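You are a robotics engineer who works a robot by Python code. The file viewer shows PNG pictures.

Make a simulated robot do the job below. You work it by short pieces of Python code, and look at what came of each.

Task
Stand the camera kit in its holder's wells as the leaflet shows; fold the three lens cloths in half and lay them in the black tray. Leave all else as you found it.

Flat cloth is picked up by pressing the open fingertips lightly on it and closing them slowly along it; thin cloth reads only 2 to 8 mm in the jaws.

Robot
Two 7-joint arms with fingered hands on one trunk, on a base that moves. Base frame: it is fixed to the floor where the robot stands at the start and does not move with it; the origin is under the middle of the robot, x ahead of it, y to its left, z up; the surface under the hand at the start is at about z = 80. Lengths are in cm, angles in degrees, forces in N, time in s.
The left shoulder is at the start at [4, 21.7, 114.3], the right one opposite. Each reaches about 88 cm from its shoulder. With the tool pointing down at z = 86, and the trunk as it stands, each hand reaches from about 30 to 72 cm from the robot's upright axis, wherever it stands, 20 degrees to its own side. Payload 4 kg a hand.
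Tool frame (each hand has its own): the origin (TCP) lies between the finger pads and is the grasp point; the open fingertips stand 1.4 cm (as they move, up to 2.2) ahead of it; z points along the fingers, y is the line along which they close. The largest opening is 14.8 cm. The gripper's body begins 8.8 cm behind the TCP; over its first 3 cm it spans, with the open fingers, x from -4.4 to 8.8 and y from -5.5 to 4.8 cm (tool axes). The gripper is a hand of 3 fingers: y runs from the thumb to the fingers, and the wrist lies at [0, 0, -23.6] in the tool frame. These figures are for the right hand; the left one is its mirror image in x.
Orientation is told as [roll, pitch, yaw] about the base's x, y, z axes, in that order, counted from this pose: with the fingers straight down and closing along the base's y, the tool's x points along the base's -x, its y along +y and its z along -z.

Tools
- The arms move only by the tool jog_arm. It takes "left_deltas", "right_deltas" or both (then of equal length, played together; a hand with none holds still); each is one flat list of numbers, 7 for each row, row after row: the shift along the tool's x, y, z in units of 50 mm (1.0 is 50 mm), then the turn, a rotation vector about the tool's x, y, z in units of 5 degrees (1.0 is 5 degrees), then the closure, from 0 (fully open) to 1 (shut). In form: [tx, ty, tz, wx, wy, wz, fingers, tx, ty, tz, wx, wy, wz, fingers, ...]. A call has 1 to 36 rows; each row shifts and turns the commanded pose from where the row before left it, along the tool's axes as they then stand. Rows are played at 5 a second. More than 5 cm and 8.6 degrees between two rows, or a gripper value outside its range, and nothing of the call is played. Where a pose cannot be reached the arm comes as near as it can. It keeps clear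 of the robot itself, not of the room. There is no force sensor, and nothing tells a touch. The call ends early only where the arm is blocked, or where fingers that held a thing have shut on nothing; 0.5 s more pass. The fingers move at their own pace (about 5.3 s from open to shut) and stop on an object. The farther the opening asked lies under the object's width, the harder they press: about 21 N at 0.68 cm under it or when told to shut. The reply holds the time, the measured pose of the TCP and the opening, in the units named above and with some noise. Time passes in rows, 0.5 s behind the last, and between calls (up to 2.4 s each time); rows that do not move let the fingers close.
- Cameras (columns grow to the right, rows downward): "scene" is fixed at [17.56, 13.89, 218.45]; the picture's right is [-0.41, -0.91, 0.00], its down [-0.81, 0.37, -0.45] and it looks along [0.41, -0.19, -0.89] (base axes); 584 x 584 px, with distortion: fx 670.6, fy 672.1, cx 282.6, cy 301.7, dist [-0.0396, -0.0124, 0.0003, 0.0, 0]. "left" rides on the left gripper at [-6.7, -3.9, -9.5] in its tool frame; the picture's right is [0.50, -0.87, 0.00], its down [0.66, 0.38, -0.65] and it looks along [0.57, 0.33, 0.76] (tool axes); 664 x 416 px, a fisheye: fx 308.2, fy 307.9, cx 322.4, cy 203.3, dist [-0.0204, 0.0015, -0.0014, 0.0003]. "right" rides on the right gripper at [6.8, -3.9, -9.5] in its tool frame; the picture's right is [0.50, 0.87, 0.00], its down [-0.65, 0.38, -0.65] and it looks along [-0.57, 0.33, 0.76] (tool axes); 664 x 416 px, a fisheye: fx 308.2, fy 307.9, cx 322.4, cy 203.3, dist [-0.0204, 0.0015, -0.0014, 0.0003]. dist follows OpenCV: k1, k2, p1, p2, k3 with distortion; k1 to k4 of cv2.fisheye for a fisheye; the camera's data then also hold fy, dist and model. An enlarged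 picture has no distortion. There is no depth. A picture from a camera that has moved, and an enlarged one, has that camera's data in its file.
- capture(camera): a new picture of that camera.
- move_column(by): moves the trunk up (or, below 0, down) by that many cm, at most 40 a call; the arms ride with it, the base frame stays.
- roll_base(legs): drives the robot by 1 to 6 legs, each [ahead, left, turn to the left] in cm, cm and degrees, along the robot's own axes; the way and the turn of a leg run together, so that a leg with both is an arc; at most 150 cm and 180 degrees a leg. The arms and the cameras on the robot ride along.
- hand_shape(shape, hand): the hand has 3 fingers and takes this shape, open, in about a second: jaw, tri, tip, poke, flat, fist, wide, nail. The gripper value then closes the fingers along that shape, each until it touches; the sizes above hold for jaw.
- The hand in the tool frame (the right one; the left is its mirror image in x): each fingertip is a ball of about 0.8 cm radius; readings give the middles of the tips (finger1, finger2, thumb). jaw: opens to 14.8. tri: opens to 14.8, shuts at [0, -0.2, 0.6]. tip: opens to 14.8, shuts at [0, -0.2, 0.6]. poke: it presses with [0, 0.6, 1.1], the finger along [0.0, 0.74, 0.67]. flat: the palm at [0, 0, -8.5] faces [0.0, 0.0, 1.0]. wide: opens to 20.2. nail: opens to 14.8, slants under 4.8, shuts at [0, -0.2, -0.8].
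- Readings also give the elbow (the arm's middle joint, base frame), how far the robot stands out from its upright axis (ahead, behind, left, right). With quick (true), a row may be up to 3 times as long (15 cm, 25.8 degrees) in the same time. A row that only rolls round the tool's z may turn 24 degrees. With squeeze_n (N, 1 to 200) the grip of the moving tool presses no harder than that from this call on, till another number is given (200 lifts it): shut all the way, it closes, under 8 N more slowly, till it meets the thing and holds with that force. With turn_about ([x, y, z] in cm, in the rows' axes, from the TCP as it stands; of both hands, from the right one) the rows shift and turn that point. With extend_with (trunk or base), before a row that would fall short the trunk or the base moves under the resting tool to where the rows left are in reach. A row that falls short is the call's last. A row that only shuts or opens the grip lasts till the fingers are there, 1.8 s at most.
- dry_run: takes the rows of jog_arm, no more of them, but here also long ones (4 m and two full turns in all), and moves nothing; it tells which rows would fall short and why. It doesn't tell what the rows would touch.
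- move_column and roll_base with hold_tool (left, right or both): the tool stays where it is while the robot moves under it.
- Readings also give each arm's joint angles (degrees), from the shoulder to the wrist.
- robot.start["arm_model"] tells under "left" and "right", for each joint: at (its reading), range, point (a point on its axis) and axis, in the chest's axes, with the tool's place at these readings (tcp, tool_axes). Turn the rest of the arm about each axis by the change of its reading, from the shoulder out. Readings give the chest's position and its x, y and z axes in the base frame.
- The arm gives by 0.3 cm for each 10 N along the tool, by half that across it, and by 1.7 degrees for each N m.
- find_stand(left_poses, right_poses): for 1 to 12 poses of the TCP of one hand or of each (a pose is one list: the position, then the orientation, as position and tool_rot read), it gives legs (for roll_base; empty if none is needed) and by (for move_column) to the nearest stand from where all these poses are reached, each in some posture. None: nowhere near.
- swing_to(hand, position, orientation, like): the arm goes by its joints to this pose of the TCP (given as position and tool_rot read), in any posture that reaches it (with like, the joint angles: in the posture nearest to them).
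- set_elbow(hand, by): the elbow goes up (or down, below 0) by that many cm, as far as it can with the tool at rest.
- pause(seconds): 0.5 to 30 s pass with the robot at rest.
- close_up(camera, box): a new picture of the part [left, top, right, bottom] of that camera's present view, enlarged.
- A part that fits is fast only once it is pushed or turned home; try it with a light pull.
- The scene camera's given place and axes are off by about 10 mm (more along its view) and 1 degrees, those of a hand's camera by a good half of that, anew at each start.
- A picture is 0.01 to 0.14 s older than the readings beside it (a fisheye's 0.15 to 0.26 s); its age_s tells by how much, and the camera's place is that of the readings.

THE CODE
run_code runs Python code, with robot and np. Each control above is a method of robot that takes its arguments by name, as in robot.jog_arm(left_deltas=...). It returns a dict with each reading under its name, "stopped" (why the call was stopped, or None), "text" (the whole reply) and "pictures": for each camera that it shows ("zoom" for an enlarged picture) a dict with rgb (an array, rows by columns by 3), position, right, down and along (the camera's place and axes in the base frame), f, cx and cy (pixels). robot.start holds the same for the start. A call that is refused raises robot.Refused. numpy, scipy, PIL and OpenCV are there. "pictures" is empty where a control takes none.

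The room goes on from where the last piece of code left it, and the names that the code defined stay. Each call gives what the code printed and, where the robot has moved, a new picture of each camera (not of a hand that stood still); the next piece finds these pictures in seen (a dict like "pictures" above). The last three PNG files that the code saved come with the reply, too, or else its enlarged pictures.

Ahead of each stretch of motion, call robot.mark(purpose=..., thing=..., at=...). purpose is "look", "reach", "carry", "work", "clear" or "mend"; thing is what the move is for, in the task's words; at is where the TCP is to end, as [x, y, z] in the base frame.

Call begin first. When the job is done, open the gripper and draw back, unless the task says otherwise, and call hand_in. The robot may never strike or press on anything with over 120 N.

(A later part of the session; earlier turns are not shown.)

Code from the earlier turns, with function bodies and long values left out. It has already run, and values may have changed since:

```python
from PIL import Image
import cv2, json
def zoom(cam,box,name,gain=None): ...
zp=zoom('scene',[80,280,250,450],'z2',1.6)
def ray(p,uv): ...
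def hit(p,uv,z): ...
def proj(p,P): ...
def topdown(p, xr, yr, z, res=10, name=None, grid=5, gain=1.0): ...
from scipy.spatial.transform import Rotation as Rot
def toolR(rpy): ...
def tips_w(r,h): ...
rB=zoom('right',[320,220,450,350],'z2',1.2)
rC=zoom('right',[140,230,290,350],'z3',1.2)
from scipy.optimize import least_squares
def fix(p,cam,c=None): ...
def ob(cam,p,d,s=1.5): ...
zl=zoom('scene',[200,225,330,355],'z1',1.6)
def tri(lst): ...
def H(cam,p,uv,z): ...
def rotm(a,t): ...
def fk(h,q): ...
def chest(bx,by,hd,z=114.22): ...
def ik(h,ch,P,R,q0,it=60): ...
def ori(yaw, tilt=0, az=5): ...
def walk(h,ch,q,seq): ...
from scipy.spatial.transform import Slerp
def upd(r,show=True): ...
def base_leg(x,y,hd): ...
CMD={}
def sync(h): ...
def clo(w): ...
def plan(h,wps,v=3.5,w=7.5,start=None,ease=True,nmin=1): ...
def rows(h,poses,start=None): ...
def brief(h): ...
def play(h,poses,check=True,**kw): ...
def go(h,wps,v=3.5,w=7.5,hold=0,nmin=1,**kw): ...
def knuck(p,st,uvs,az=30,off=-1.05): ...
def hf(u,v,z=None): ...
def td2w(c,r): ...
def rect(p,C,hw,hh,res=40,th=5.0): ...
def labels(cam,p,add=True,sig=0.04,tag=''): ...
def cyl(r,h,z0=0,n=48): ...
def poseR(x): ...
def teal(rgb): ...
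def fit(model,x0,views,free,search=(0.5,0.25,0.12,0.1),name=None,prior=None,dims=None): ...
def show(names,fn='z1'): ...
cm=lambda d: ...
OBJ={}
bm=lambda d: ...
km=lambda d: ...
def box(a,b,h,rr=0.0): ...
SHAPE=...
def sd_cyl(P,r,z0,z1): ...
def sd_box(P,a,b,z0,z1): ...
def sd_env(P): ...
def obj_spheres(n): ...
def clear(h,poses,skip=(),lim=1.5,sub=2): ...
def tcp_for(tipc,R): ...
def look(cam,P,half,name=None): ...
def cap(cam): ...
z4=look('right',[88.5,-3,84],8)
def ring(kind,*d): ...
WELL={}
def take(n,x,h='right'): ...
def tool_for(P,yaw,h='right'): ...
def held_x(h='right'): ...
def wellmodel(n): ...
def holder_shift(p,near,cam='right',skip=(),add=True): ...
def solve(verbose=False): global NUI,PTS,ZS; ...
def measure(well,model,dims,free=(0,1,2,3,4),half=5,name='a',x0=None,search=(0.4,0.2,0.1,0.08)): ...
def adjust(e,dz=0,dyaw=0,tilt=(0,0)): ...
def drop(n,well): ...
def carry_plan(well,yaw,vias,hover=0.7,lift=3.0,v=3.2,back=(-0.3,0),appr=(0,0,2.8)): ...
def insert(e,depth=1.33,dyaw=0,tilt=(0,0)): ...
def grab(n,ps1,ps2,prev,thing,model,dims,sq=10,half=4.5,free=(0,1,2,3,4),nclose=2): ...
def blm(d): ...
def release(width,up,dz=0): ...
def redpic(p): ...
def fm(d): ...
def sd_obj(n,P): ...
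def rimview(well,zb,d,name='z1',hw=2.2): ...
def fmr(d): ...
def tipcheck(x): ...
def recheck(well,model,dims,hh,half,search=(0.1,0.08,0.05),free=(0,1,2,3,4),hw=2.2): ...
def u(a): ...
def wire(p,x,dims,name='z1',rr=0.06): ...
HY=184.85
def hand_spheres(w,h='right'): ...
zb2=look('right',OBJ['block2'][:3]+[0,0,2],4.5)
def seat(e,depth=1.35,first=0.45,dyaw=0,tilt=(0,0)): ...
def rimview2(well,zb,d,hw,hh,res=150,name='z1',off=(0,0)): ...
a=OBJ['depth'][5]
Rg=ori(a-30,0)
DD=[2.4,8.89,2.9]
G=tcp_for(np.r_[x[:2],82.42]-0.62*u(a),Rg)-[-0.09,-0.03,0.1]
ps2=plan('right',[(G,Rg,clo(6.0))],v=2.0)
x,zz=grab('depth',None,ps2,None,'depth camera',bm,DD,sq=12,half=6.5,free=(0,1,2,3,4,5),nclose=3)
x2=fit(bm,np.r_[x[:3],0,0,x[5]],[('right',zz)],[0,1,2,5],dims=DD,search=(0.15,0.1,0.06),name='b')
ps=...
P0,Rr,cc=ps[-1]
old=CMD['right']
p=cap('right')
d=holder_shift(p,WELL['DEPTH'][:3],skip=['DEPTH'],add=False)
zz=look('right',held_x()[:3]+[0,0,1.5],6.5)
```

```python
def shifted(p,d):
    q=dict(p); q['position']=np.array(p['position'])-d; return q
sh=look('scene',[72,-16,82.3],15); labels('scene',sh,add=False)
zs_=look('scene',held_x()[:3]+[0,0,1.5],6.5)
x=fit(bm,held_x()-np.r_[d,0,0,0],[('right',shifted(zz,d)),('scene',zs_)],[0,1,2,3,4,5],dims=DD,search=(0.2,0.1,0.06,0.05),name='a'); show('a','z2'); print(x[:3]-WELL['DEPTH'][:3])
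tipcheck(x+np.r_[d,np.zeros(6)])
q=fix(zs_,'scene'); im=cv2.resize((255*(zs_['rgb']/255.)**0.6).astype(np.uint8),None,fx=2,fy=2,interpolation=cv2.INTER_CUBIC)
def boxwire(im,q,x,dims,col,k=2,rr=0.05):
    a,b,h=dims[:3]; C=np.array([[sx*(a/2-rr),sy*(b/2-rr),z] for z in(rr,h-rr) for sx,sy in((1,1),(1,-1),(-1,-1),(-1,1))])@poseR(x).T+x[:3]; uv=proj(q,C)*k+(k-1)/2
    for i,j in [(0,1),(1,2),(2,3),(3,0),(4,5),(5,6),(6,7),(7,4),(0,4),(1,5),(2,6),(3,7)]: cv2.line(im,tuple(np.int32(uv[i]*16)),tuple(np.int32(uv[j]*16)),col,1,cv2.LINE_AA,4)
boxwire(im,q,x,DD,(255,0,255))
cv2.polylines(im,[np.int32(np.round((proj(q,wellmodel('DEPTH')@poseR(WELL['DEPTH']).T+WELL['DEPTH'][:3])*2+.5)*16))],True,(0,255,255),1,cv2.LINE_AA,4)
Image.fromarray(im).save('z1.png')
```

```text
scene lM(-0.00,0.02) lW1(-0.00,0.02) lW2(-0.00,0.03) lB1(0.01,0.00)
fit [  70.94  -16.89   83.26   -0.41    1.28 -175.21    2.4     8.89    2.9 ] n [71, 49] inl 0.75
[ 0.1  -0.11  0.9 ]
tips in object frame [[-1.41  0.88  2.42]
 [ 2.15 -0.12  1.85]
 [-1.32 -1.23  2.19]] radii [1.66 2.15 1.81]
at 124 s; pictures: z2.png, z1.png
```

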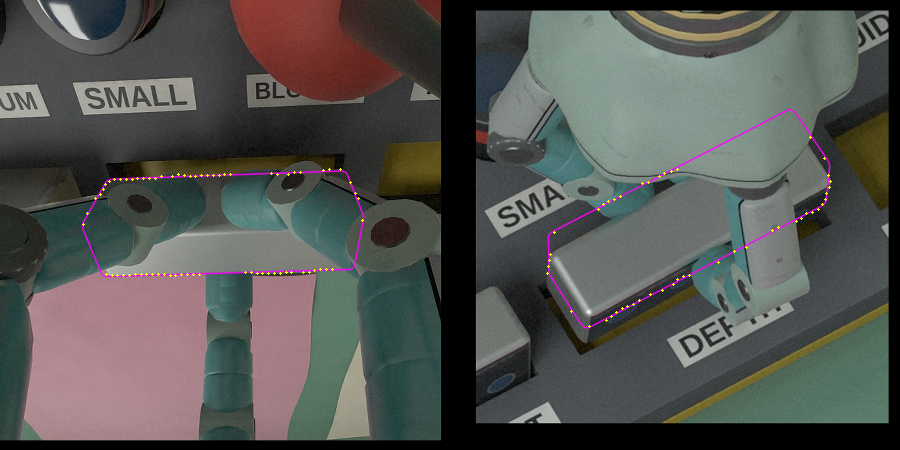

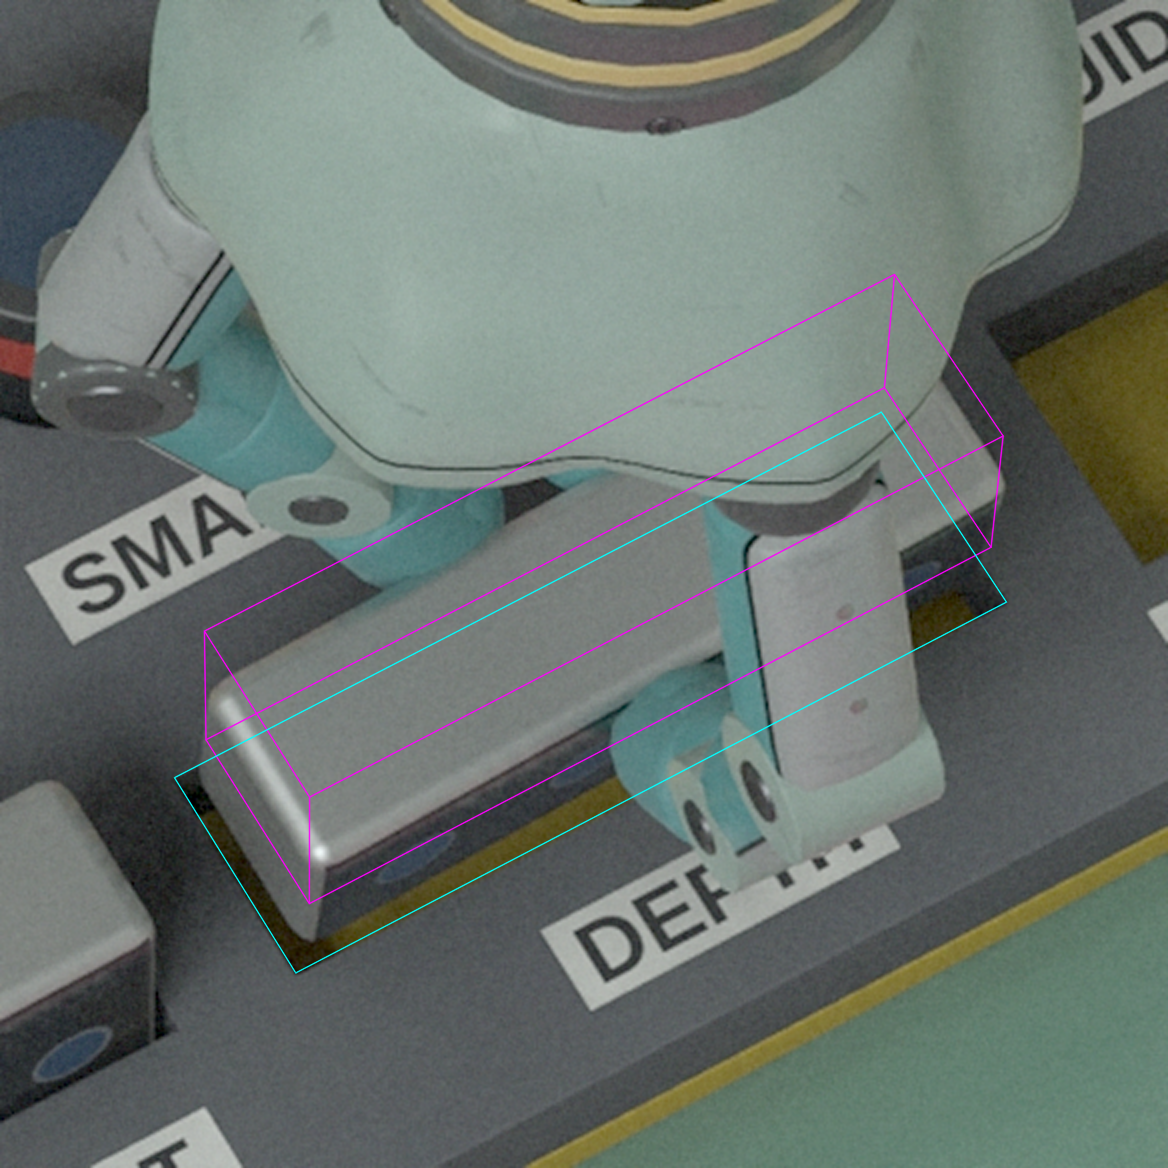

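```python
def corners(x,dims,rr=0.06):
    a,b,h=dims; f=lambda sx,sy,sz:poseR(x)@[sx*(a/2-rr),sy*(b/2-rr),rr if sz==0 else h-rr]+x[:3]; return f
# local +x = toward robot, local -y = left
pk={(-1,-1,1):(207,690),(1,-1,1):(318,862),(1,-1,0):(312,940),(1,1,1):(1003,487),(-1,-1,0):(203,772)}
qh=fix(shifted(zz,d),'right')
def res(y):
    f=corners(y,DD); r=[(proj(q,f(*k))[0]*2+.5-v)/4 for k,v in pk.items()]
    def ld(A,B,pt):
        a,b=proj(qh,[A,B]); n=np.array([b[1]-a[1],a[0]-b[0]]); return n@(np.array(pt)-a)/np.linalg.norm(n)/1.5
    r.append([ld(f(1,-1,1),f(1,1,1),(200,421)),ld(f(1,-1,1),f(1,1,1),(520,413))]); r.append([ld(f(-1,-1,0),f(-1,1,0),(330,276)),0])
    return np.ravel(r)
s=least_squares(res,x[:6]); print(s.x,s.cost)
x=fit(bm,s.x,[('right',shifted(zz,d)),('scene',zs_)],[0,1,2,3,4,5],dims=DD,search=(0.08,0.06,0.05),name='a'); show('a','z2'); print(x[:3]-WELL['DEPTH'][:3])
tipcheck(x+np.r_[d,np.zeros(6)])
im=cv2.resize((255*(zs_['rgb']/255.)**0.6).astype(np.uint8),None,fx=2,fy=2,interpolation=cv2.INTER_CUBIC); boxwire(im,q,x,DD,(255,0,255)); Image.fromarray(im).save('z1.png')
```

```text
[  70.76  -16.75   82.97   -1.02   -4.92 -174.33] 1.3626529641888834
fit [  70.77  -16.71   82.94   -1.12   -4.11 -174.07    2.4     8.89    2.9 ] n [67, 84] inl 0.84
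[-0.07  0.07  0.59]
tips in object frame [[-1.79  1.16  2.56]
 [ 1.79  0.09  2.34]
 [-1.72 -0.96  2.38]] radii [2.13 1.79 1.96]
at 124 s; pictures: z2.png, z1.png
```

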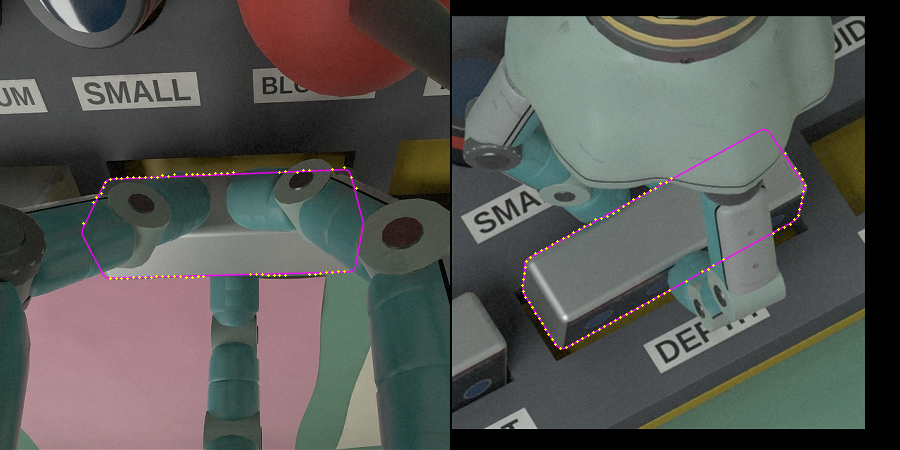

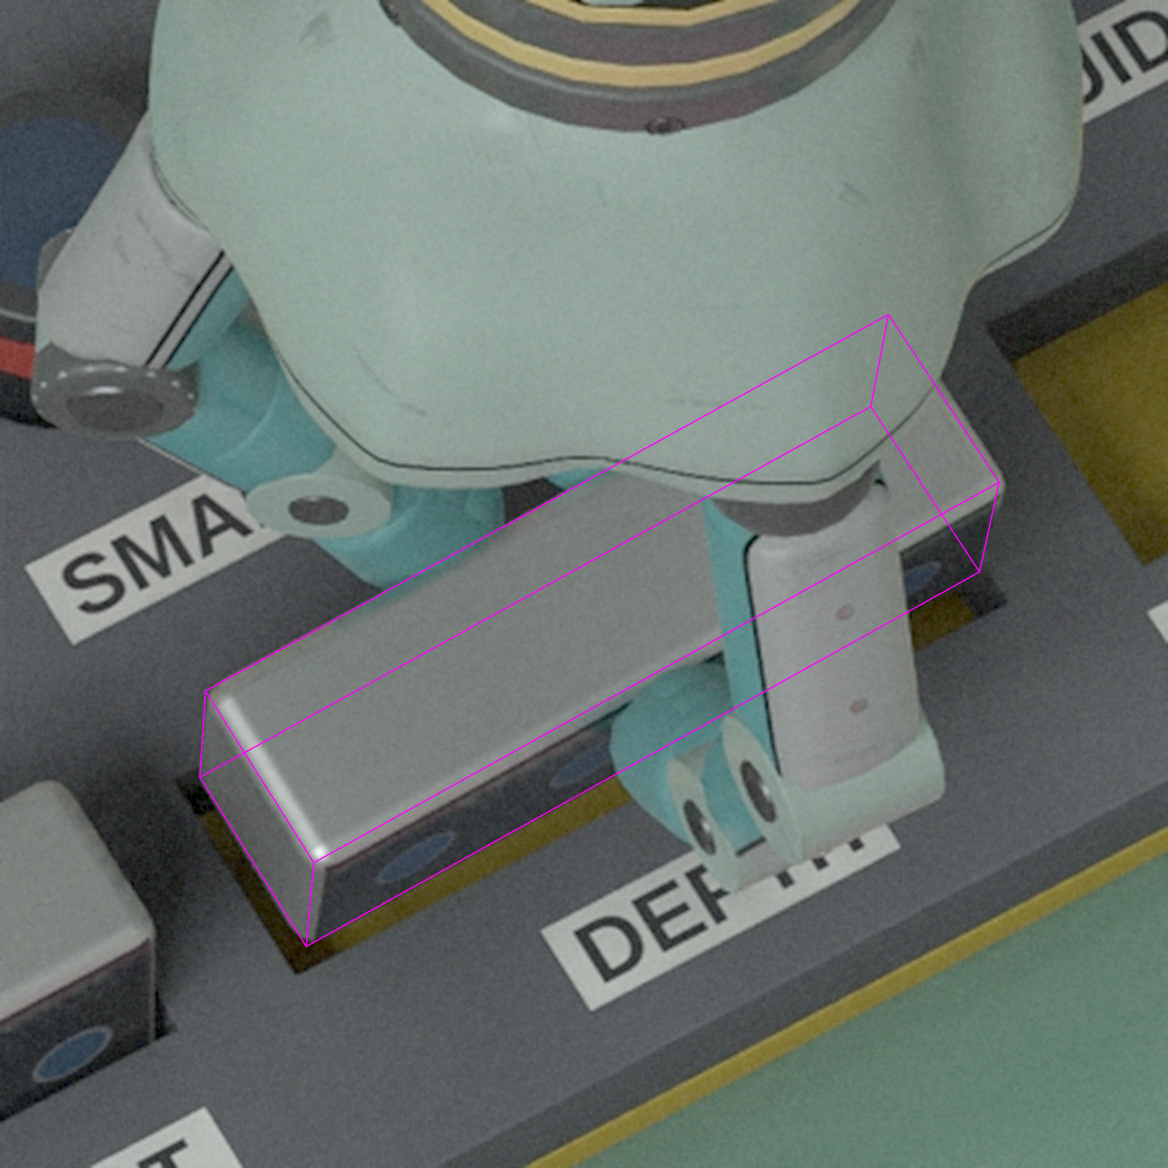

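```python
take('depth',x+np.r_[d,np.zeros(6)])
ok=seat([-0.06,0.07,0.59],depth=1.25,dyaw=-1.0,tilt=(-1.1,-4.1))
zs_=look('scene',held_x()[:3]+[0,0,1.5],6.5,'z1'); print(held_x())
```

```text
right t 125.4 pos [71.77, -17.04, 84.41] rot [0.9, -4.0, 151.6] w 2.78 | off [-0.06 -0.06  0.11] [-0.19  0.05  0.06] 
  tips [[1.12, 0.14, 0.08], [-2.37, 1.32, 0.55], [-0.09, -1.59, 0.32]] q [66.9, 95.8, -81.4, 88.9, -112.0, 93.2, -54.8] elbow [49.3, -30.8, 114.9] chest z 114.15
lag -0.04122326495020445
right t 126.3 pos [71.79, -17.07, 83.68] rot [0.9, -4.0, 151.6] w 2.82 | off [-0.04 -0.09  0.18] [-0.19  0.05  0.06] 
  tips [[1.11, 0.26, 0.18], [-2.37, 1.32, 0.55], [-0.09, -1.59, 0.32]] q [66.3, 95.5, -82.2, 88.5, -111.2, 91.5, -54.3] elbow [49.5, -30.7, 114.8] chest z 114.15
[  70.82  -16.72   80.97    0.02    0.03 -174.95]
at 126 s; pictures: scene, right, z1.png
```

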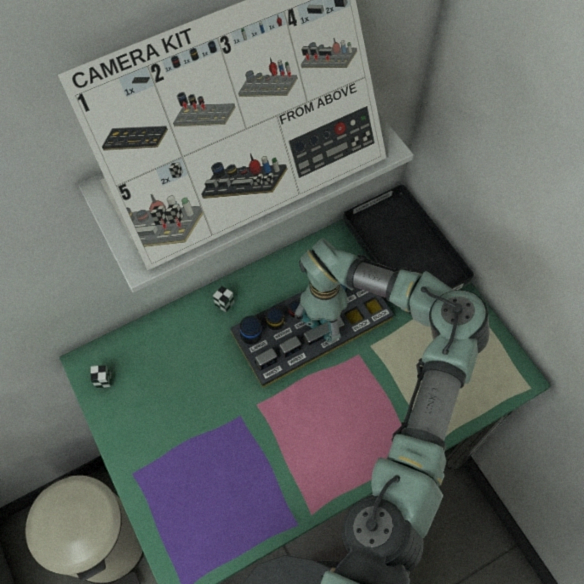

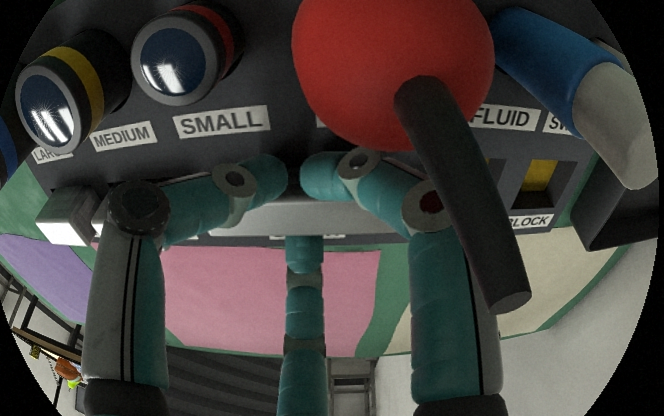

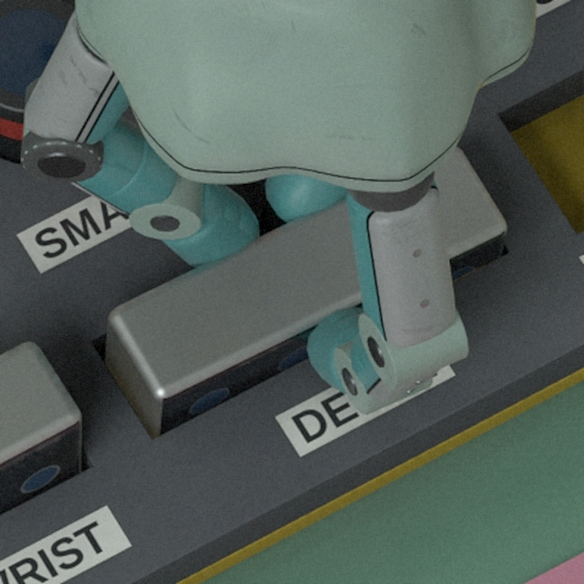

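```python
drop('depth','DEPTH'); KD=[3.12,4.7]
for n in('block1','block2'): SHAPE[n]=('x',3.12,3.12,4.7)
OBJ['block1']=fit(km,np.r_[OBJ['block1'][:2],80.12,0,0,-59.5],[('scene',zl),('right',rC),('right',z4)],[0,1,5,7],dims=KD,search=(0.3,0.15,0.08))
ps1=release(5.2,4.0)
a=OBJ['block1'][5]+270
Rg=ori(a-150,2.5,5); G=tcp_for(np.r_[OBJ['block1'][:2],83.7]+0.15*u(a),Rg)-[-0.08,0.0,0.1]
ps2=plan('right',[(ps1[-1][0]+[-0.3,2.5,2.0],None,None),((78,-5,90.5),Slerp([0,1],Rot.from_matrix([CMD['right'][1],Rg]))(0.6).as_matrix(),None),(G+[-1.2,-0.6,4.6],Rg,clo(5.6)),(G+[0,0,3.2],Rg,clo(5.6))],v=3.5,start=ps1[-1])
c=clear('right',ps1+ps2+[(G,Rg,clo(5.4))],lim=2.5)
if min(v[0] for v in c.values())>-0.1:
    robot.mark(purpose='clear',thing='depth camera',at=[float(v) for v in ps1[-1][0]]); play('right',ps1)
    robot.mark(purpose='reach',thing='first block',at=[float(v) for v in G]); play('right',ps2+[ps2[-1]])
    zz=look('right',OBJ['block1'][:3]+[0,0,2.3],4.5)
    x=fit(km,OBJ['block1'][:6],[('right',zz)],[0,1,2,5],dims=KD,search=(0.3,0.15,0.08,0.06),name='a'); show('a')
```

```text
fit [ 87.25   0.06  80.12   0.     0.   -59.21   3.12   4.74] n [119, 107, 120] inl 0.87
clearance {'backwall': (1.97, 'f270.2', 18), 'table': (1.76, 'f30.0', 0), 'holder': (-0.49, 'f30.0', 0), 'large': (1.89, 'f30.0', 15), 'medium': (2.35, 'f270.1', 0), 'small': (1.23, 'f270.1', 0), 'depth': (0.34, 'f30.0', 0), 'block1': (0.53, 'f150.0', 19), 'fluid': (2.35, 'f30.2', 1), 'blower': (0.77, 'f30.1', 0)} rows 20
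at 126 s; pictures: none, as the robot has not moved
```

```python
P0,Rr,c0=CMD['right']
ps1=[(P0+[0,0,0.15],Rr,clo(3.8)),(P0+[0,0,0.35],Rr,clo(4.4)),(P0+[0,0,0.7],Rr,clo(5.0)),(P0+[0,0,1.2],Rr,clo(5.2)),(P0+[0,0,2.4],Rr,clo(5.2)),(P0+[0,0,4.0],Rr,clo(5.2))]
ps1=[(P0,Rr,clo(3.6))]+ps1
robot.mark(purpose='clear',thing='depth camera',at=[float(v) for v in ps1[-1][0]]); play('right',ps1)
robot.mark(purpose='reach',thing='first block',at=[float(v) for v in G]); play('right',ps2+[ps2[-1]])
zz=look('right',OBJ['block1'][:3]+[0,0,2.3],4.5)
x=fit(km,OBJ['block1'][:6],[('right',zz)],[0,1,2,5],dims=KD,search=(0.3,0.15,0.08,0.06),name='a'); show('a')
```

```text
right t 128.9 pos [71.75, -17.0, 87.59] rot [0.9, -3.9, 151.5] w 5.25 | off [-0.08 -0.02  0.09] [-0.23 -0.04 -0.04] 
  tips [[2.87, 1.71, 0.6], [-3.05, 1.71, 0.69], [0.03, -3.44, 0.55]] q [67.4, 96.9, -76.3, 89.9, -115.2, 100.5, -57.3] elbow [48.9, -31.2, 115.5] chest z 114.15
right t 132.8 pos [87.1, -0.05, 87.46] rot [-1.9, -1.2, 60.6] w 5.55 | off [-0.07 -0.03  0.06] [-0.1   0.25 -0.21] 
  tips [[3.14, 1.65, 0.6], [-3.11, 1.74, 0.63], [0.0, -3.71, 0.6]] q [76.9, 60.1, -69.7, 49.9, -137.4, 110.0, 24.7] elbow [60.4, -12.0, 110.7] chest z 114.26
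fit [ 87.31   0.05  80.2    0.     0.   -59.16   3.12   4.7 ] n [120] inl 0.99
at 133 s; pictures: scene, right, z1.png
```

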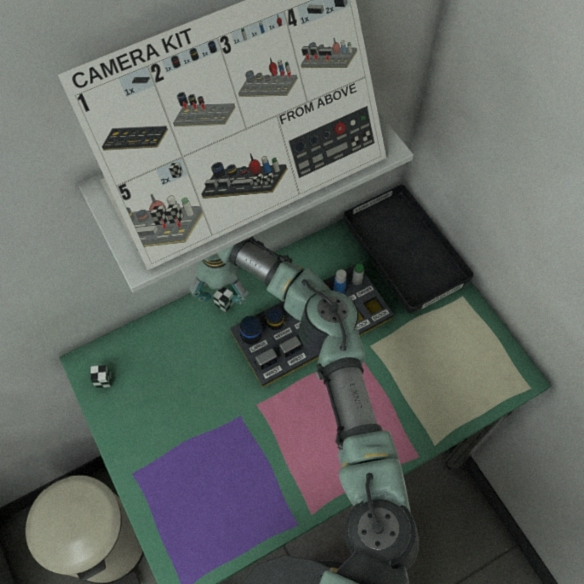

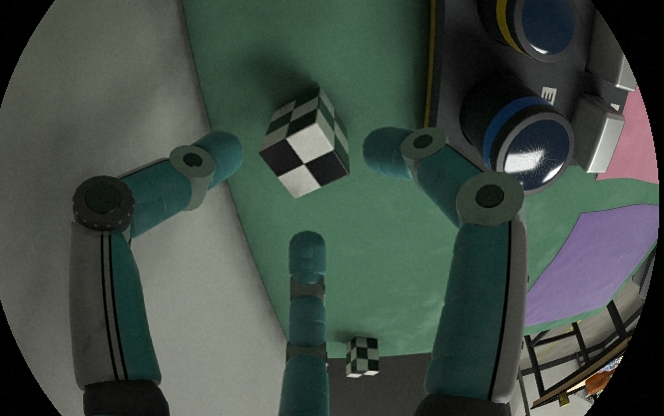

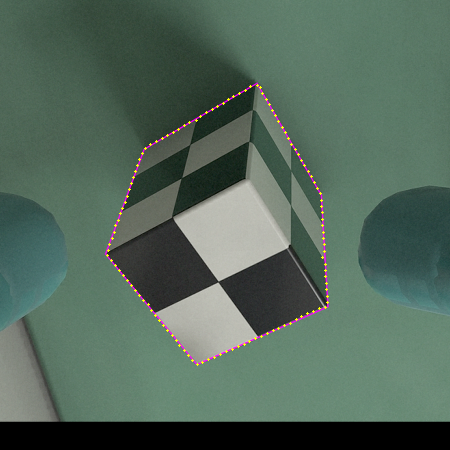

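```python
OBJ['block1']=x
G=tcp_for(np.r_[x[:2],83.7]+0.15*u(a),Rg)-[-0.07,-0.03,0.07]
ps2=plan('right',[(G,Rg,clo(5.2))],v=2.0)
x,zz=grab('block1',None,ps2,None,'first block',km,KD,sq=10,half=4.5,free=(0,1,2,3,4,5)); tipcheck(x)
def checker(x0,views,extra_sil=True,name='z2'):
    # refine with the inner checker corners
    s_=3.12/2; hh=4.7; pts=[((0,0,hh),(0,0,1))]
    for nx,ny in((1,0),(-1,0),(0,1),(0,-1)):
        for k in(1,2): pts.append(((nx*s_,ny*s_,hh*k/3),(nx,ny,0)))
        pts.append(((nx*s_,ny*s_,hh),None))
    for sx in(1,-1):
        for sy in(1,-1):
            for k in(1,2): pts.append(((sx*s_,sy*s_,hh*k/3),(sx*.7,sy*.7,0)))
    O=[]; ims=[]
    for cam,p in views:
        q=fix(p,cam); g=cv2.GaussianBlur(np.sqrt(p['rgb'].astype(np.float32)).mean(2),(0,0),1.0); tm=teal(p['rgb']); im=(255*(p['rgb']/255.)**0.6).astype(np.uint8)
        ppc=q['f']/np.linalg.norm(x0[:3]-q['position']); wn=max(4,int(0.3*ppc))
        for P,n in pts:
            W=poseR(x0)@P+x0[:3]; v=q['position']-W; v/=np.linalg.norm(v); vl=poseR(x0).T@v
            if n is None: 
                if vl[:2]@np.sign(P[:2])<0.15: continue
            elif abs(n[0])==.7:
                if min(vl[0]*n[0],vl[1]*n[1])<0.1: continue
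            elif vl@n<0.15: continue
            uv=proj(q,W)[0]
            if min(uv)<wn+3 or max(uv)>g.shape[0]-wn-3 or tm[int(uv[1])-wn:int(uv[1])+wn,int(uv[0])-wn:int(uv[0])+wn].any(): continue
            c=cv2.cornerSubPix(g,np.float32([[uv]]),(wn,wn),(-1,-1),(3,40,0.01))[0,0]
            if 1e-3<np.linalg.norm(c-uv)<wn: O.append((q,np.array(P),c,ppc)); cv2.circle(im,tuple(np.int32(np.round(c))),3,(255,0,0),1)
        ims.append((q,im))
    f=lambda y:np.r_[np.ravel([(proj(q,poseR(y)@P+y[:3])[0]-c)/ppc/0.015 for q,P,c,ppc in O]),(y[:3]-x0[:3])/0.15,(y[3:6]-x0[3:6])/3]
    s=least_squares(f,x0[:6],loss='cauchy'); print('checker',s.x,'n',len(O),'inl',(np.abs(s.fun)<2).mean())
    for q,im in ims: boxwire(im,q,s.x,[3.12,3.12,4.7],(255,0,255),1,0.01)
    Image.fromarray(np.hstack([cv2.resize(im,(664,664)) for q,im in ims])).save(name+'.png'); return s.x
x2=checker(x,[('right',zz)]); tipcheck(x2)
```

```text
right t 136.6 pos [87.2, -0.04, 84.27] rot [-2.0, -1.1, 60.7] w 3.44 | off [-0.03 -0.04  0.04] [-0.23  0.21 -0.12] 
  tips [[1.6, 0.88, 0.36], [-2.15, 1.23, 0.53], [-0.02, -2.54, 0.5]] q [72.7, 59.1, -68.1, 48.1, -135.5, 105.3, 26.1] elbow [60.3, -11.6, 109.1] chest z 114.26
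fit [ 87.35   0.07  80.28  -0.73   1.97 -58.97   3.12   4.7 ] n [74] inl 0.95
tips in object frame [[ 0.02 -2.12  3.49]
 [-2.13  0.97  3.48]
 [ 2.2   0.98  3.63]] radii [2.12 2.34 2.4 ]
checker [ 87.35  -0.01  80.33  -1.27   1.95 -58.59] n 7 inl 1.0
tips in object frame [[-0.03 -2.1   3.43]
 [-2.16  1.01  3.45]
 [ 2.17  0.99  3.57]] radii [2.1  2.39 2.38]
at 137 s; pictures: scene, right, z1.png, z2.png
```

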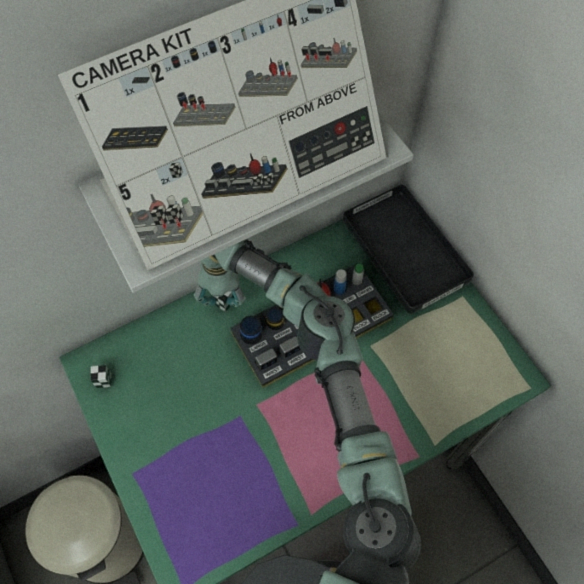

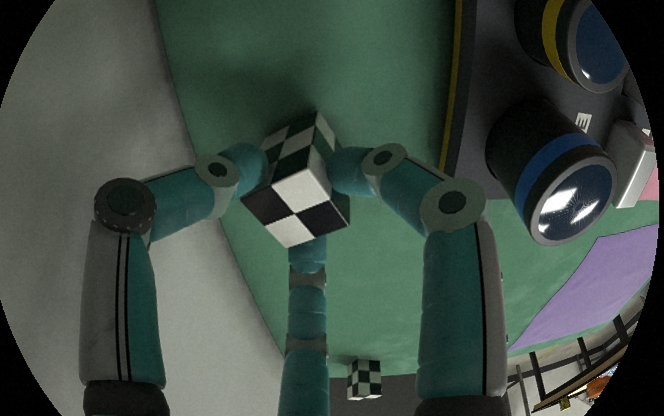

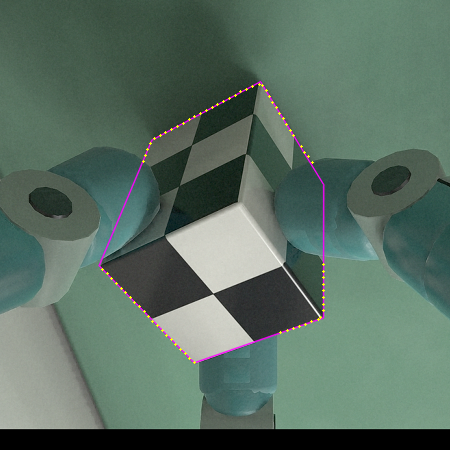

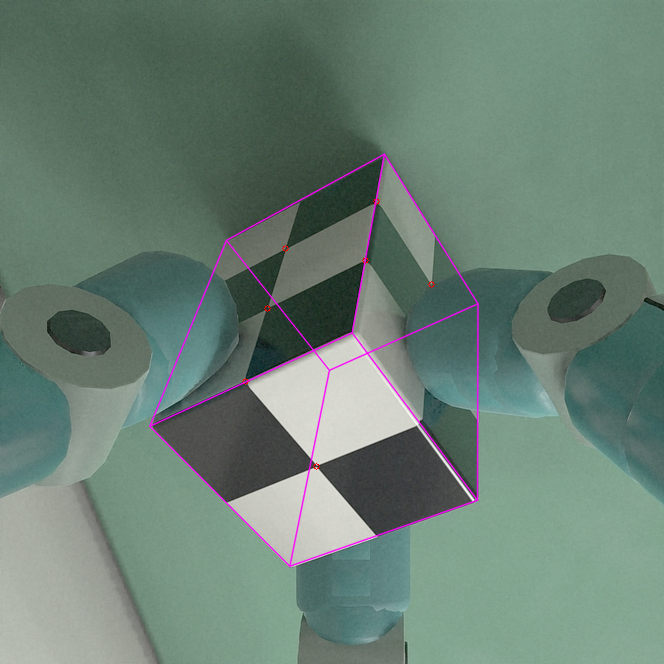

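```python
take('block1',(x[:6]+x2)/2)
ps=carry_plan('BLOCK1',4.85,[(79,-5,92.2),(70.5,-14.5,90.5),(70,-23,89)],hover=0.45,appr=(-0.3,-0.1,1.1),lift=5.0,back=(-0.6,-0.3),v=3.4)
c=clear('right',ps,lim=2.5)
P0,Rr,cc=ps[-1]; old=CMD['right']; CMD['right']=list(ps[-1]); clear('right',[(P0-[0,0,1.8],Rr,cc)],lim=2); CMD['right']=old
def blockcheck(well):
    p=cap('right'); d=holder_shift(p,WELL[well][:3],skip=[well],add=False)
    zz=look('right',held_x()[:3]+[0,0,2.3],4.5); print('expected',held_x()[:3]-WELL[well][:3]-d)
    x2=checker(held_x(),[('right',zz)]); x2=checker(x2,[('right',zz)]); tipcheck(x2)
    x=fit(km,x2,[('right',zz)],[0,1,2,3,4,5],dims=KD,search=(0.08,0.06,0.05),name='a'); tipcheck(x)
    print('e checker',x2[:3]-WELL[well][:3]-d,'e outline',x[:3]-WELL[well][:3]-d)
    rimview2(well,look('right',WELL[well][:3],3),d,2.6,2.6,res=120)
    return x,x2,d
if min(v[0] for v in c.values())>0.35:
    robot.mark(purpose='carry',thing='first block',at=[71.5,-25,85])
    r=play('right',ps)
    x,x2,d=blockcheck('BLOCK1')
```

```text
clearance {'backwall': (2.06, 'wrist', 0), 'table/load': (1.15, 'load', 0), 'holder/load': (0.4, 'load', 15), 'large/load': (1.19, 'load', 4), 'medium/load': (1.93, 'load', 6), 'depth/load': (1.15, 'load', 11), 'wristB/load': (1.86, 'load', 8), 'fluid': (1.66, 'f270.1', 15), 'blower': (2.01, 'f270.1', 15)} rows 16
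clearance {'table/load': (0.85, 'load', 0), 'holder/load': (-0.9, 'load', 0), 'holder': (0.87, 'f30.0', 0), 'depth/load': (1.9, 'load', 0), 'depth': (1.75, 'f150.0', 0), 'fluid': (1.34, 'f270.2', 0), 'blower': (1.4, 'f270.1', 0)} rows 1
right t 140.7 pos [71.51, -25.03, 86.74] rot [-3.0, -2.8, 124.3] w 3.41 | off [-0.12 -0.07  0.09] [-0.23  0.11 -0.06] 
  tips [[1.64, 0.89, 0.51], [-2.15, 1.23, 0.53], [0.0, -2.44, 0.51]] q [69.4, 105.4, -84.9, 85.7, -105.3, 87.0, -38.3] elbow [44.7, -34.3, 117.0] chest z 114.26
lB(-0.03,0.13)  lF(-0.03,0.16)  lW2(-0.02,0.07)
holder shift [-0.04  0.16 -0.04] n 3
expected [ 0.04 -0.25  0.47]
checker [ 71.54 -24.73  82.84  -0.43  -0.31   4.49] n 7 inl 0.9
checker [ 71.55 -24.73  82.85  -0.42  -0.26   4.51] n 7 inl 0.9
tips in object frame [[ 0.01 -2.15  3.24]
 [-2.17  0.97  3.42]
 [ 2.08  0.92  3.51]] radii [2.15 2.38 2.28]
fit [ 71.46 -24.7   82.79  -0.32   0.24   4.04   3.12   4.7 ] n [80] inl 1.00
tips in object frame [[ 0.08 -2.18  3.31]
 [-2.12  0.92  3.46]
 [ 2.13  0.9   3.59]] radii [2.18 2.31 2.31]
e checker [ 0.08 -0.25  0.53] e outline [-0.01 -0.21  0.47]
at 141 s; pictures: scene, right, z2.png, z1.png
```

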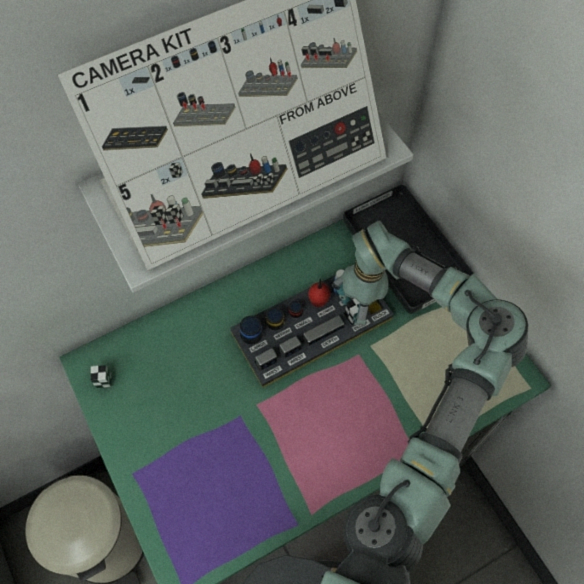

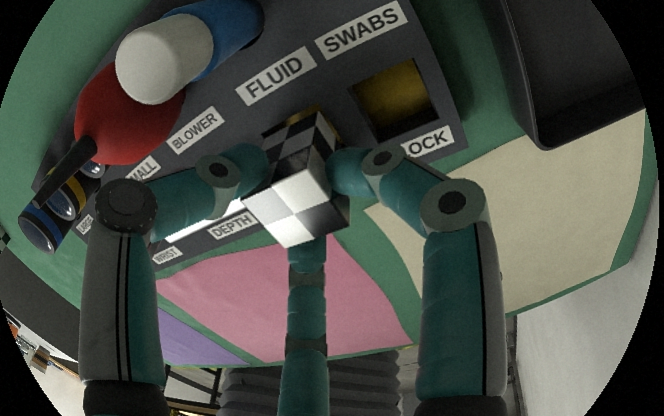

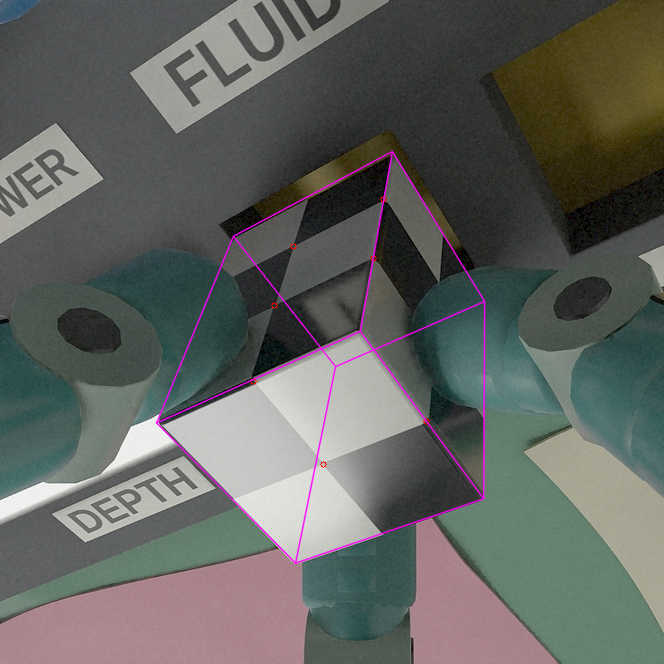

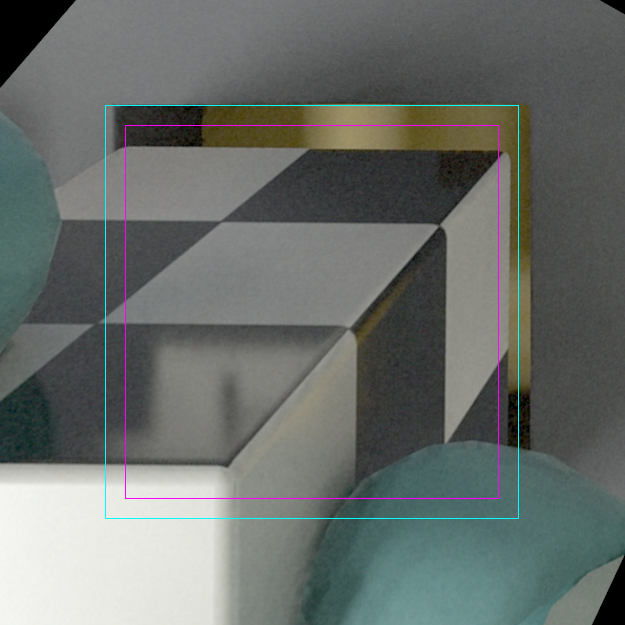

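```python
take('block1',(x[:6]+x2)/2)
ok=seat([0.02,-0.10,0.47],depth=1.35,dyaw=0.5,tilt=(-0.3,0))
zs_=look('scene',held_x()[:3]+[0,0,1.5],6.5,'z1'); print(held_x())
```

```text
right t 141.9 pos [71.58, -24.92, 85.82] rot [-3.4, -3.1, 124.8] w 3.34 | off [-0.03 -0.04  0.09] [-0.06 -0.05 -0.08] 
  tips [[1.63, 0.99, 0.55], [-2.15, 1.23, 0.53], [0.0, -2.44, 0.51]] q [69.5, 105.0, -86.6, 85.4, -103.8, 84.7, -38.3] elbow [44.8, -34.2, 116.8] chest z 114.26
lag 0.0017954877156824978
right t 142.6 pos [71.61, -24.93, 84.98] rot [-3.4, -3.1, 124.7] w 3.33 | off [-0.   -0.05  0.15] [-0.06 -0.05 -0.18] 
  tips [[1.63, 0.99, 0.55], [-2.15, 1.23, 0.53], [0.0, -2.44, 0.51]] q [69.5, 104.6, -88.0, 85.0, -102.9, 82.8, -37.8] elbow [45.0, -34.1, 116.7] chest z 114.26
[ 71.61 -24.58  81.06   0.11  -0.17   4.66]
at 143 s; pictures: scene, right, z1.png
```

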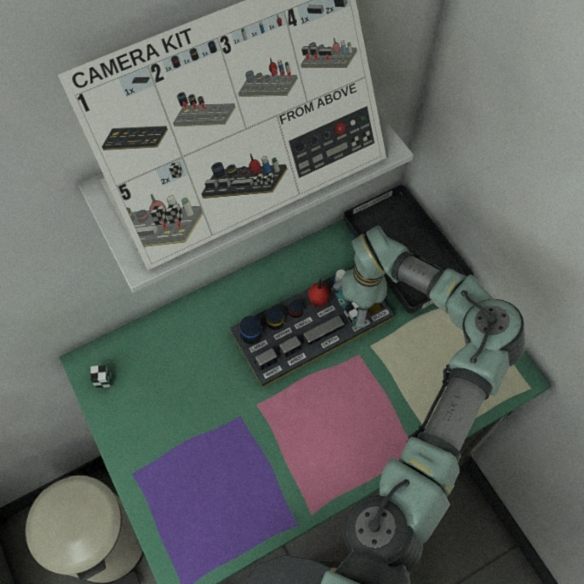

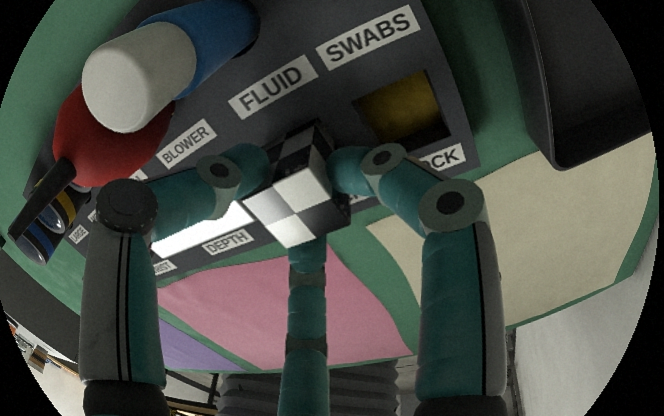

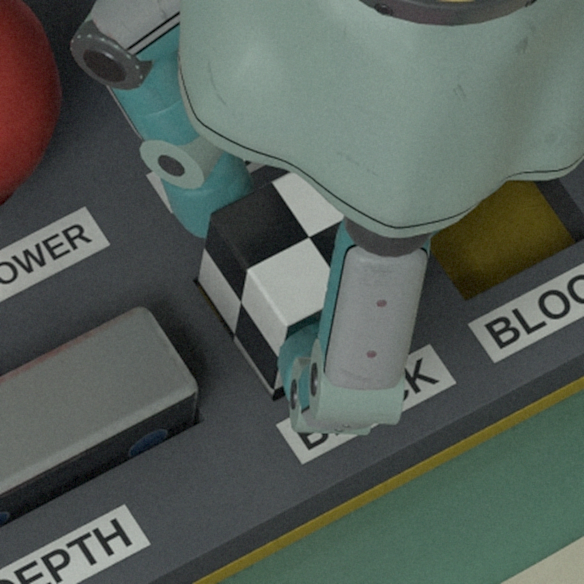

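```python
drop('block1','BLOCK1')
OBJ['block2']=fit(km,np.r_[OBJ['block2'][:2],80.12,0,0,-108.7],[('scene',zp),('right',rB),('right',zb2)],[0,1,5],dims=KD,search=(0.3,0.15,0.08))
ps1=release(5.0,3.6)
a=OBJ['block2'][5]+90
Rg=ori(a-270+360,7.5,31); G=tcp_for(np.r_[OBJ['block2'][:2],83.7]+0.15*u(a),Rg)-[-0.08,0.03,0.08]
ps2=plan('right',[(ps1[-1][0]+[-2.2,2.0,1.4],None,None),((68.5,-8,90.5),Slerp([0,1],Rot.from_matrix([CMD['right'][1],Rg]))(0.35).as_matrix(),None),(G+[-2.5,-4,5.0],Rg,clo(5.6)),(G+[0,0,3.4],Rg,clo(5.6))],v=4,start=ps1[-1])
c=clear('right',ps1+ps2+[(G,Rg,clo(5.4))],lim=2.5)
print(robot.dry_run(right_deltas=rows('right',ps1+ps2+[(G,Rg,clo(5.4))]))['text'])
```

```text
fit [  81.01   30.85   80.12    0.      0.   -108.6     3.12    4.7 ] n [113, 115, 99] inl 0.61
clearance {'table': (2.22, 'f30.0', 20), 'holder': (0.77, 'f30.0', 0), 'depth': (1.68, 'f150.0', 0), 'block1': (0.29, 'f150.0', 0), 'block2': (0.55, 'f30.0', 20), 'fluid': (1.36, 'f270.2', 0), 'blower': (1.01, 'f270.1', 0)} rows 21
every row is in reach
right fingertips at the last pose, as now bent (base frame): [[79.7, 29.5, 83.5], [80.6, 33.2, 83.8], [83.4, 30.0, 83.9]]
at 143 s; pictures: scene
```

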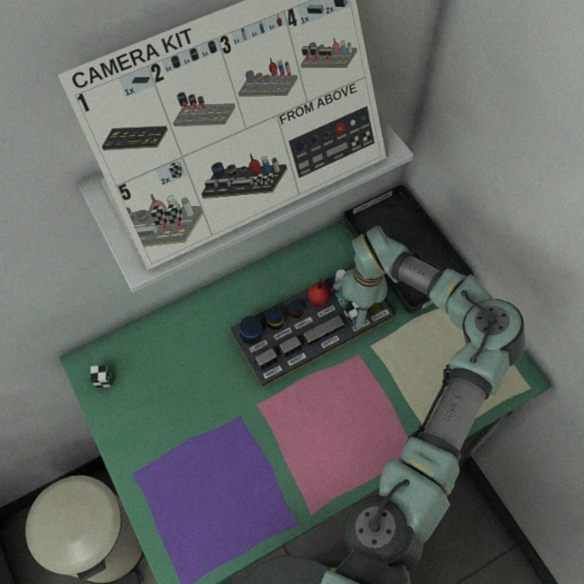

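```python
robot.mark(purpose='clear',thing='first block',at=[float(v) for v in ps1[-1][0]]); play('right',ps1)
robot.mark(purpose='reach',thing='second block',at=[float(v) for v in G]); play('right',ps2+[ps2[-1]])
zz=look('right',OBJ['block2'][:3]+[0,0,2.3],4.5)
x=fit(km,OBJ['block2'][:6],[('right',zz)],[0,1,2,5],dims=KD,search=(0.3,0.15,0.08,0.06),name='a'); show('a')
```

```text
right t 144.7 pos [71.54, -24.89, 88.53] rot [-3.4, -3.1, 124.8] w 5.09 | off [-0.07 -0.01  0.1 ] [-0.06 -0.05 -0.08] 
  tips [[2.87, 1.69, 0.47], [-2.97, 1.63, 0.61], [0.04, -3.19, 0.59]] q [70.9, 106.0, -82.7, 86.0, -107.2, 91.3, -40.3] elbow [44.3, -34.5, 117.1] chest z 114.28
right t 149.3 pos [81.11, 30.79, 87.59] rot [-5.0, -5.6, 71.7] w 5.57 | off [-0.06  0.06 -0.02] [-0.14 -0.08  0.04] 
  tips [[2.92, 1.66, 0.5], [-3.09, 1.8, 0.56], [-0.08, -3.5, 0.57]] q [83.2, 29.0, -76.9, 42.2, -136.5, 102.6, 41.6] elbow [59.7, 7.8, 110.9] chest z 114.12
fit [  81.07   30.76   80.18    0.      0.   -108.97    3.12    4.7 ] n [112] inl 0.96
at 149 s; pictures: scene, right, z1.png
```

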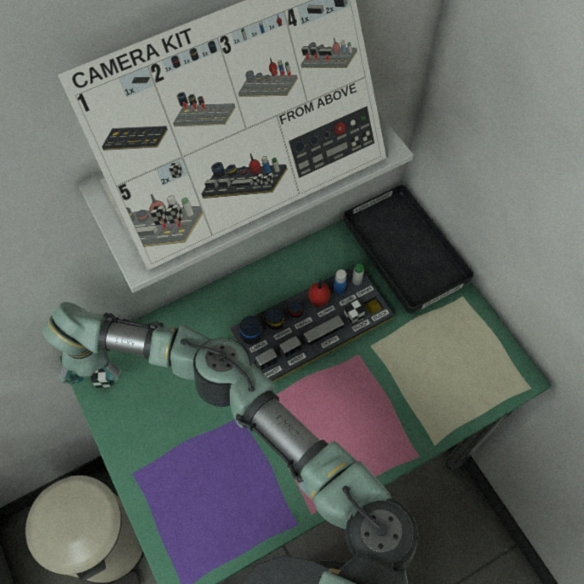

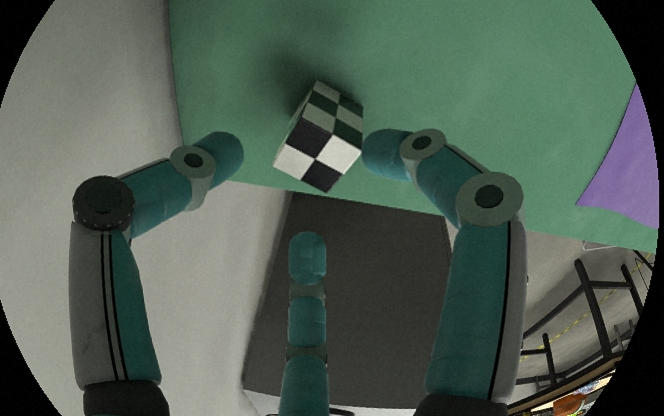

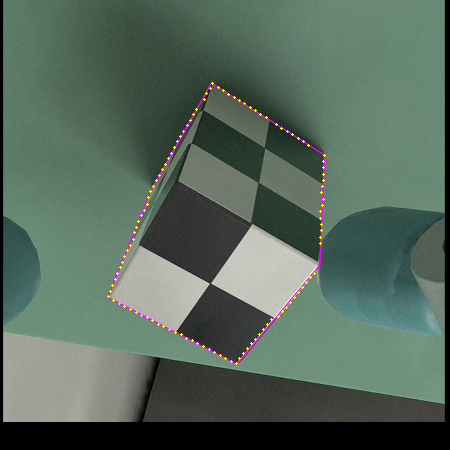

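```python
sY=look('scene',[52,-38,80],19); sT=look('scene',[82,-44,81],19)
OBJ['block2']=x
G=tcp_for(np.r_[x[:2],83.7]+0.15*u(a),Rg)-[-0.06,0.06,0.0]
ps2=plan('right',[(G,Rg,clo(5.2))],v=2.0)
x,zz=grab('block2',None,ps2,None,'second block',km,KD,sq=10,half=4.5,free=(0,1,2,3,4,5)); tipcheck(x)
x2=checker(x,[('right',zz)]); tipcheck(x2)
take('block2',(x[:6]+x2)/2)
ps=carry_plan('BLOCK2',-175.15,[(70,12,90),(64.5,-10,89.8),(67,-28,89.2)],hover=0.45,appr=(-0.4,-0.3,1.1),lift=3.5,back=(-0.8,-0.8),v=4)
c=clear('right',ps,lim=2.5)
P0,Rr,cc=ps[-1]; old=CMD['right']; CMD['right']=list(ps[-1]); clear('right',[(P0-[0,0,1.8],Rr,cc)],lim=2); CMD['right']=old
```

```text
right t 152.2 pos [81.1, 30.66, 84.3] rot [-5.0, -5.5, 71.7] w 2.96 | off [-0.11  0.05  0.01] [-0.23 -0.05  0.04] 
  tips [[2.2, 1.17, 0.63], [-2.14, 1.13, 0.57], [-0.05, -1.97, 0.5]] q [80.0, 28.4, -76.0, 41.0, -136.1, 98.8, 42.6] elbow [59.4, 8.0, 109.1] chest z 114.12
fit [  81.04   30.91   80.03   -3.51    0.16 -107.47    3.12    4.7 ] n [77] inl 0.88
tips in object frame [[ 2.52 -0.96  3.21]
 [-1.76 -0.85  3.94]
 [ 0.4   2.2   3.9 ]] radii [2.7  1.95 2.23]
checker [  81.11   30.72   80.17   -1.63   -1.4  -106.41] n 3 inl 0.9166666666666666
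tips in object frame [[ 2.21 -1.07  3.18]
 [-2.09 -0.88  3.74]
 [ 0.13  2.14  3.74]] radii [2.46 2.27 2.14]
clearance {'table/load': (1.07, 'load', 0), 'holder/load': (0.4, 'load', 21), 'wristA/load': (0.85, 'load', 10), 'wristB/load': (1.97, 'load', 11), 'block1/load': (0.73, 'load', 17), 'block1': (1.59, 'f30.0', 21), 'fluid': (2.07, 'f150.1', 21)} rows 22
clearance {'table/load': (0.85, 'load', 0), 'holder/load': (-0.9, 'load', 0), 'holder': (0.95, 'f30.0', 0), 'block1/load': (1.89, 'load', 0), 'block1': (1.34, 'f150.0', 0), 'fluid': (1.53, 'f150.2', 0)} rows 1
at 152 s; pictures: scene, right, z1.png, z2.png
```

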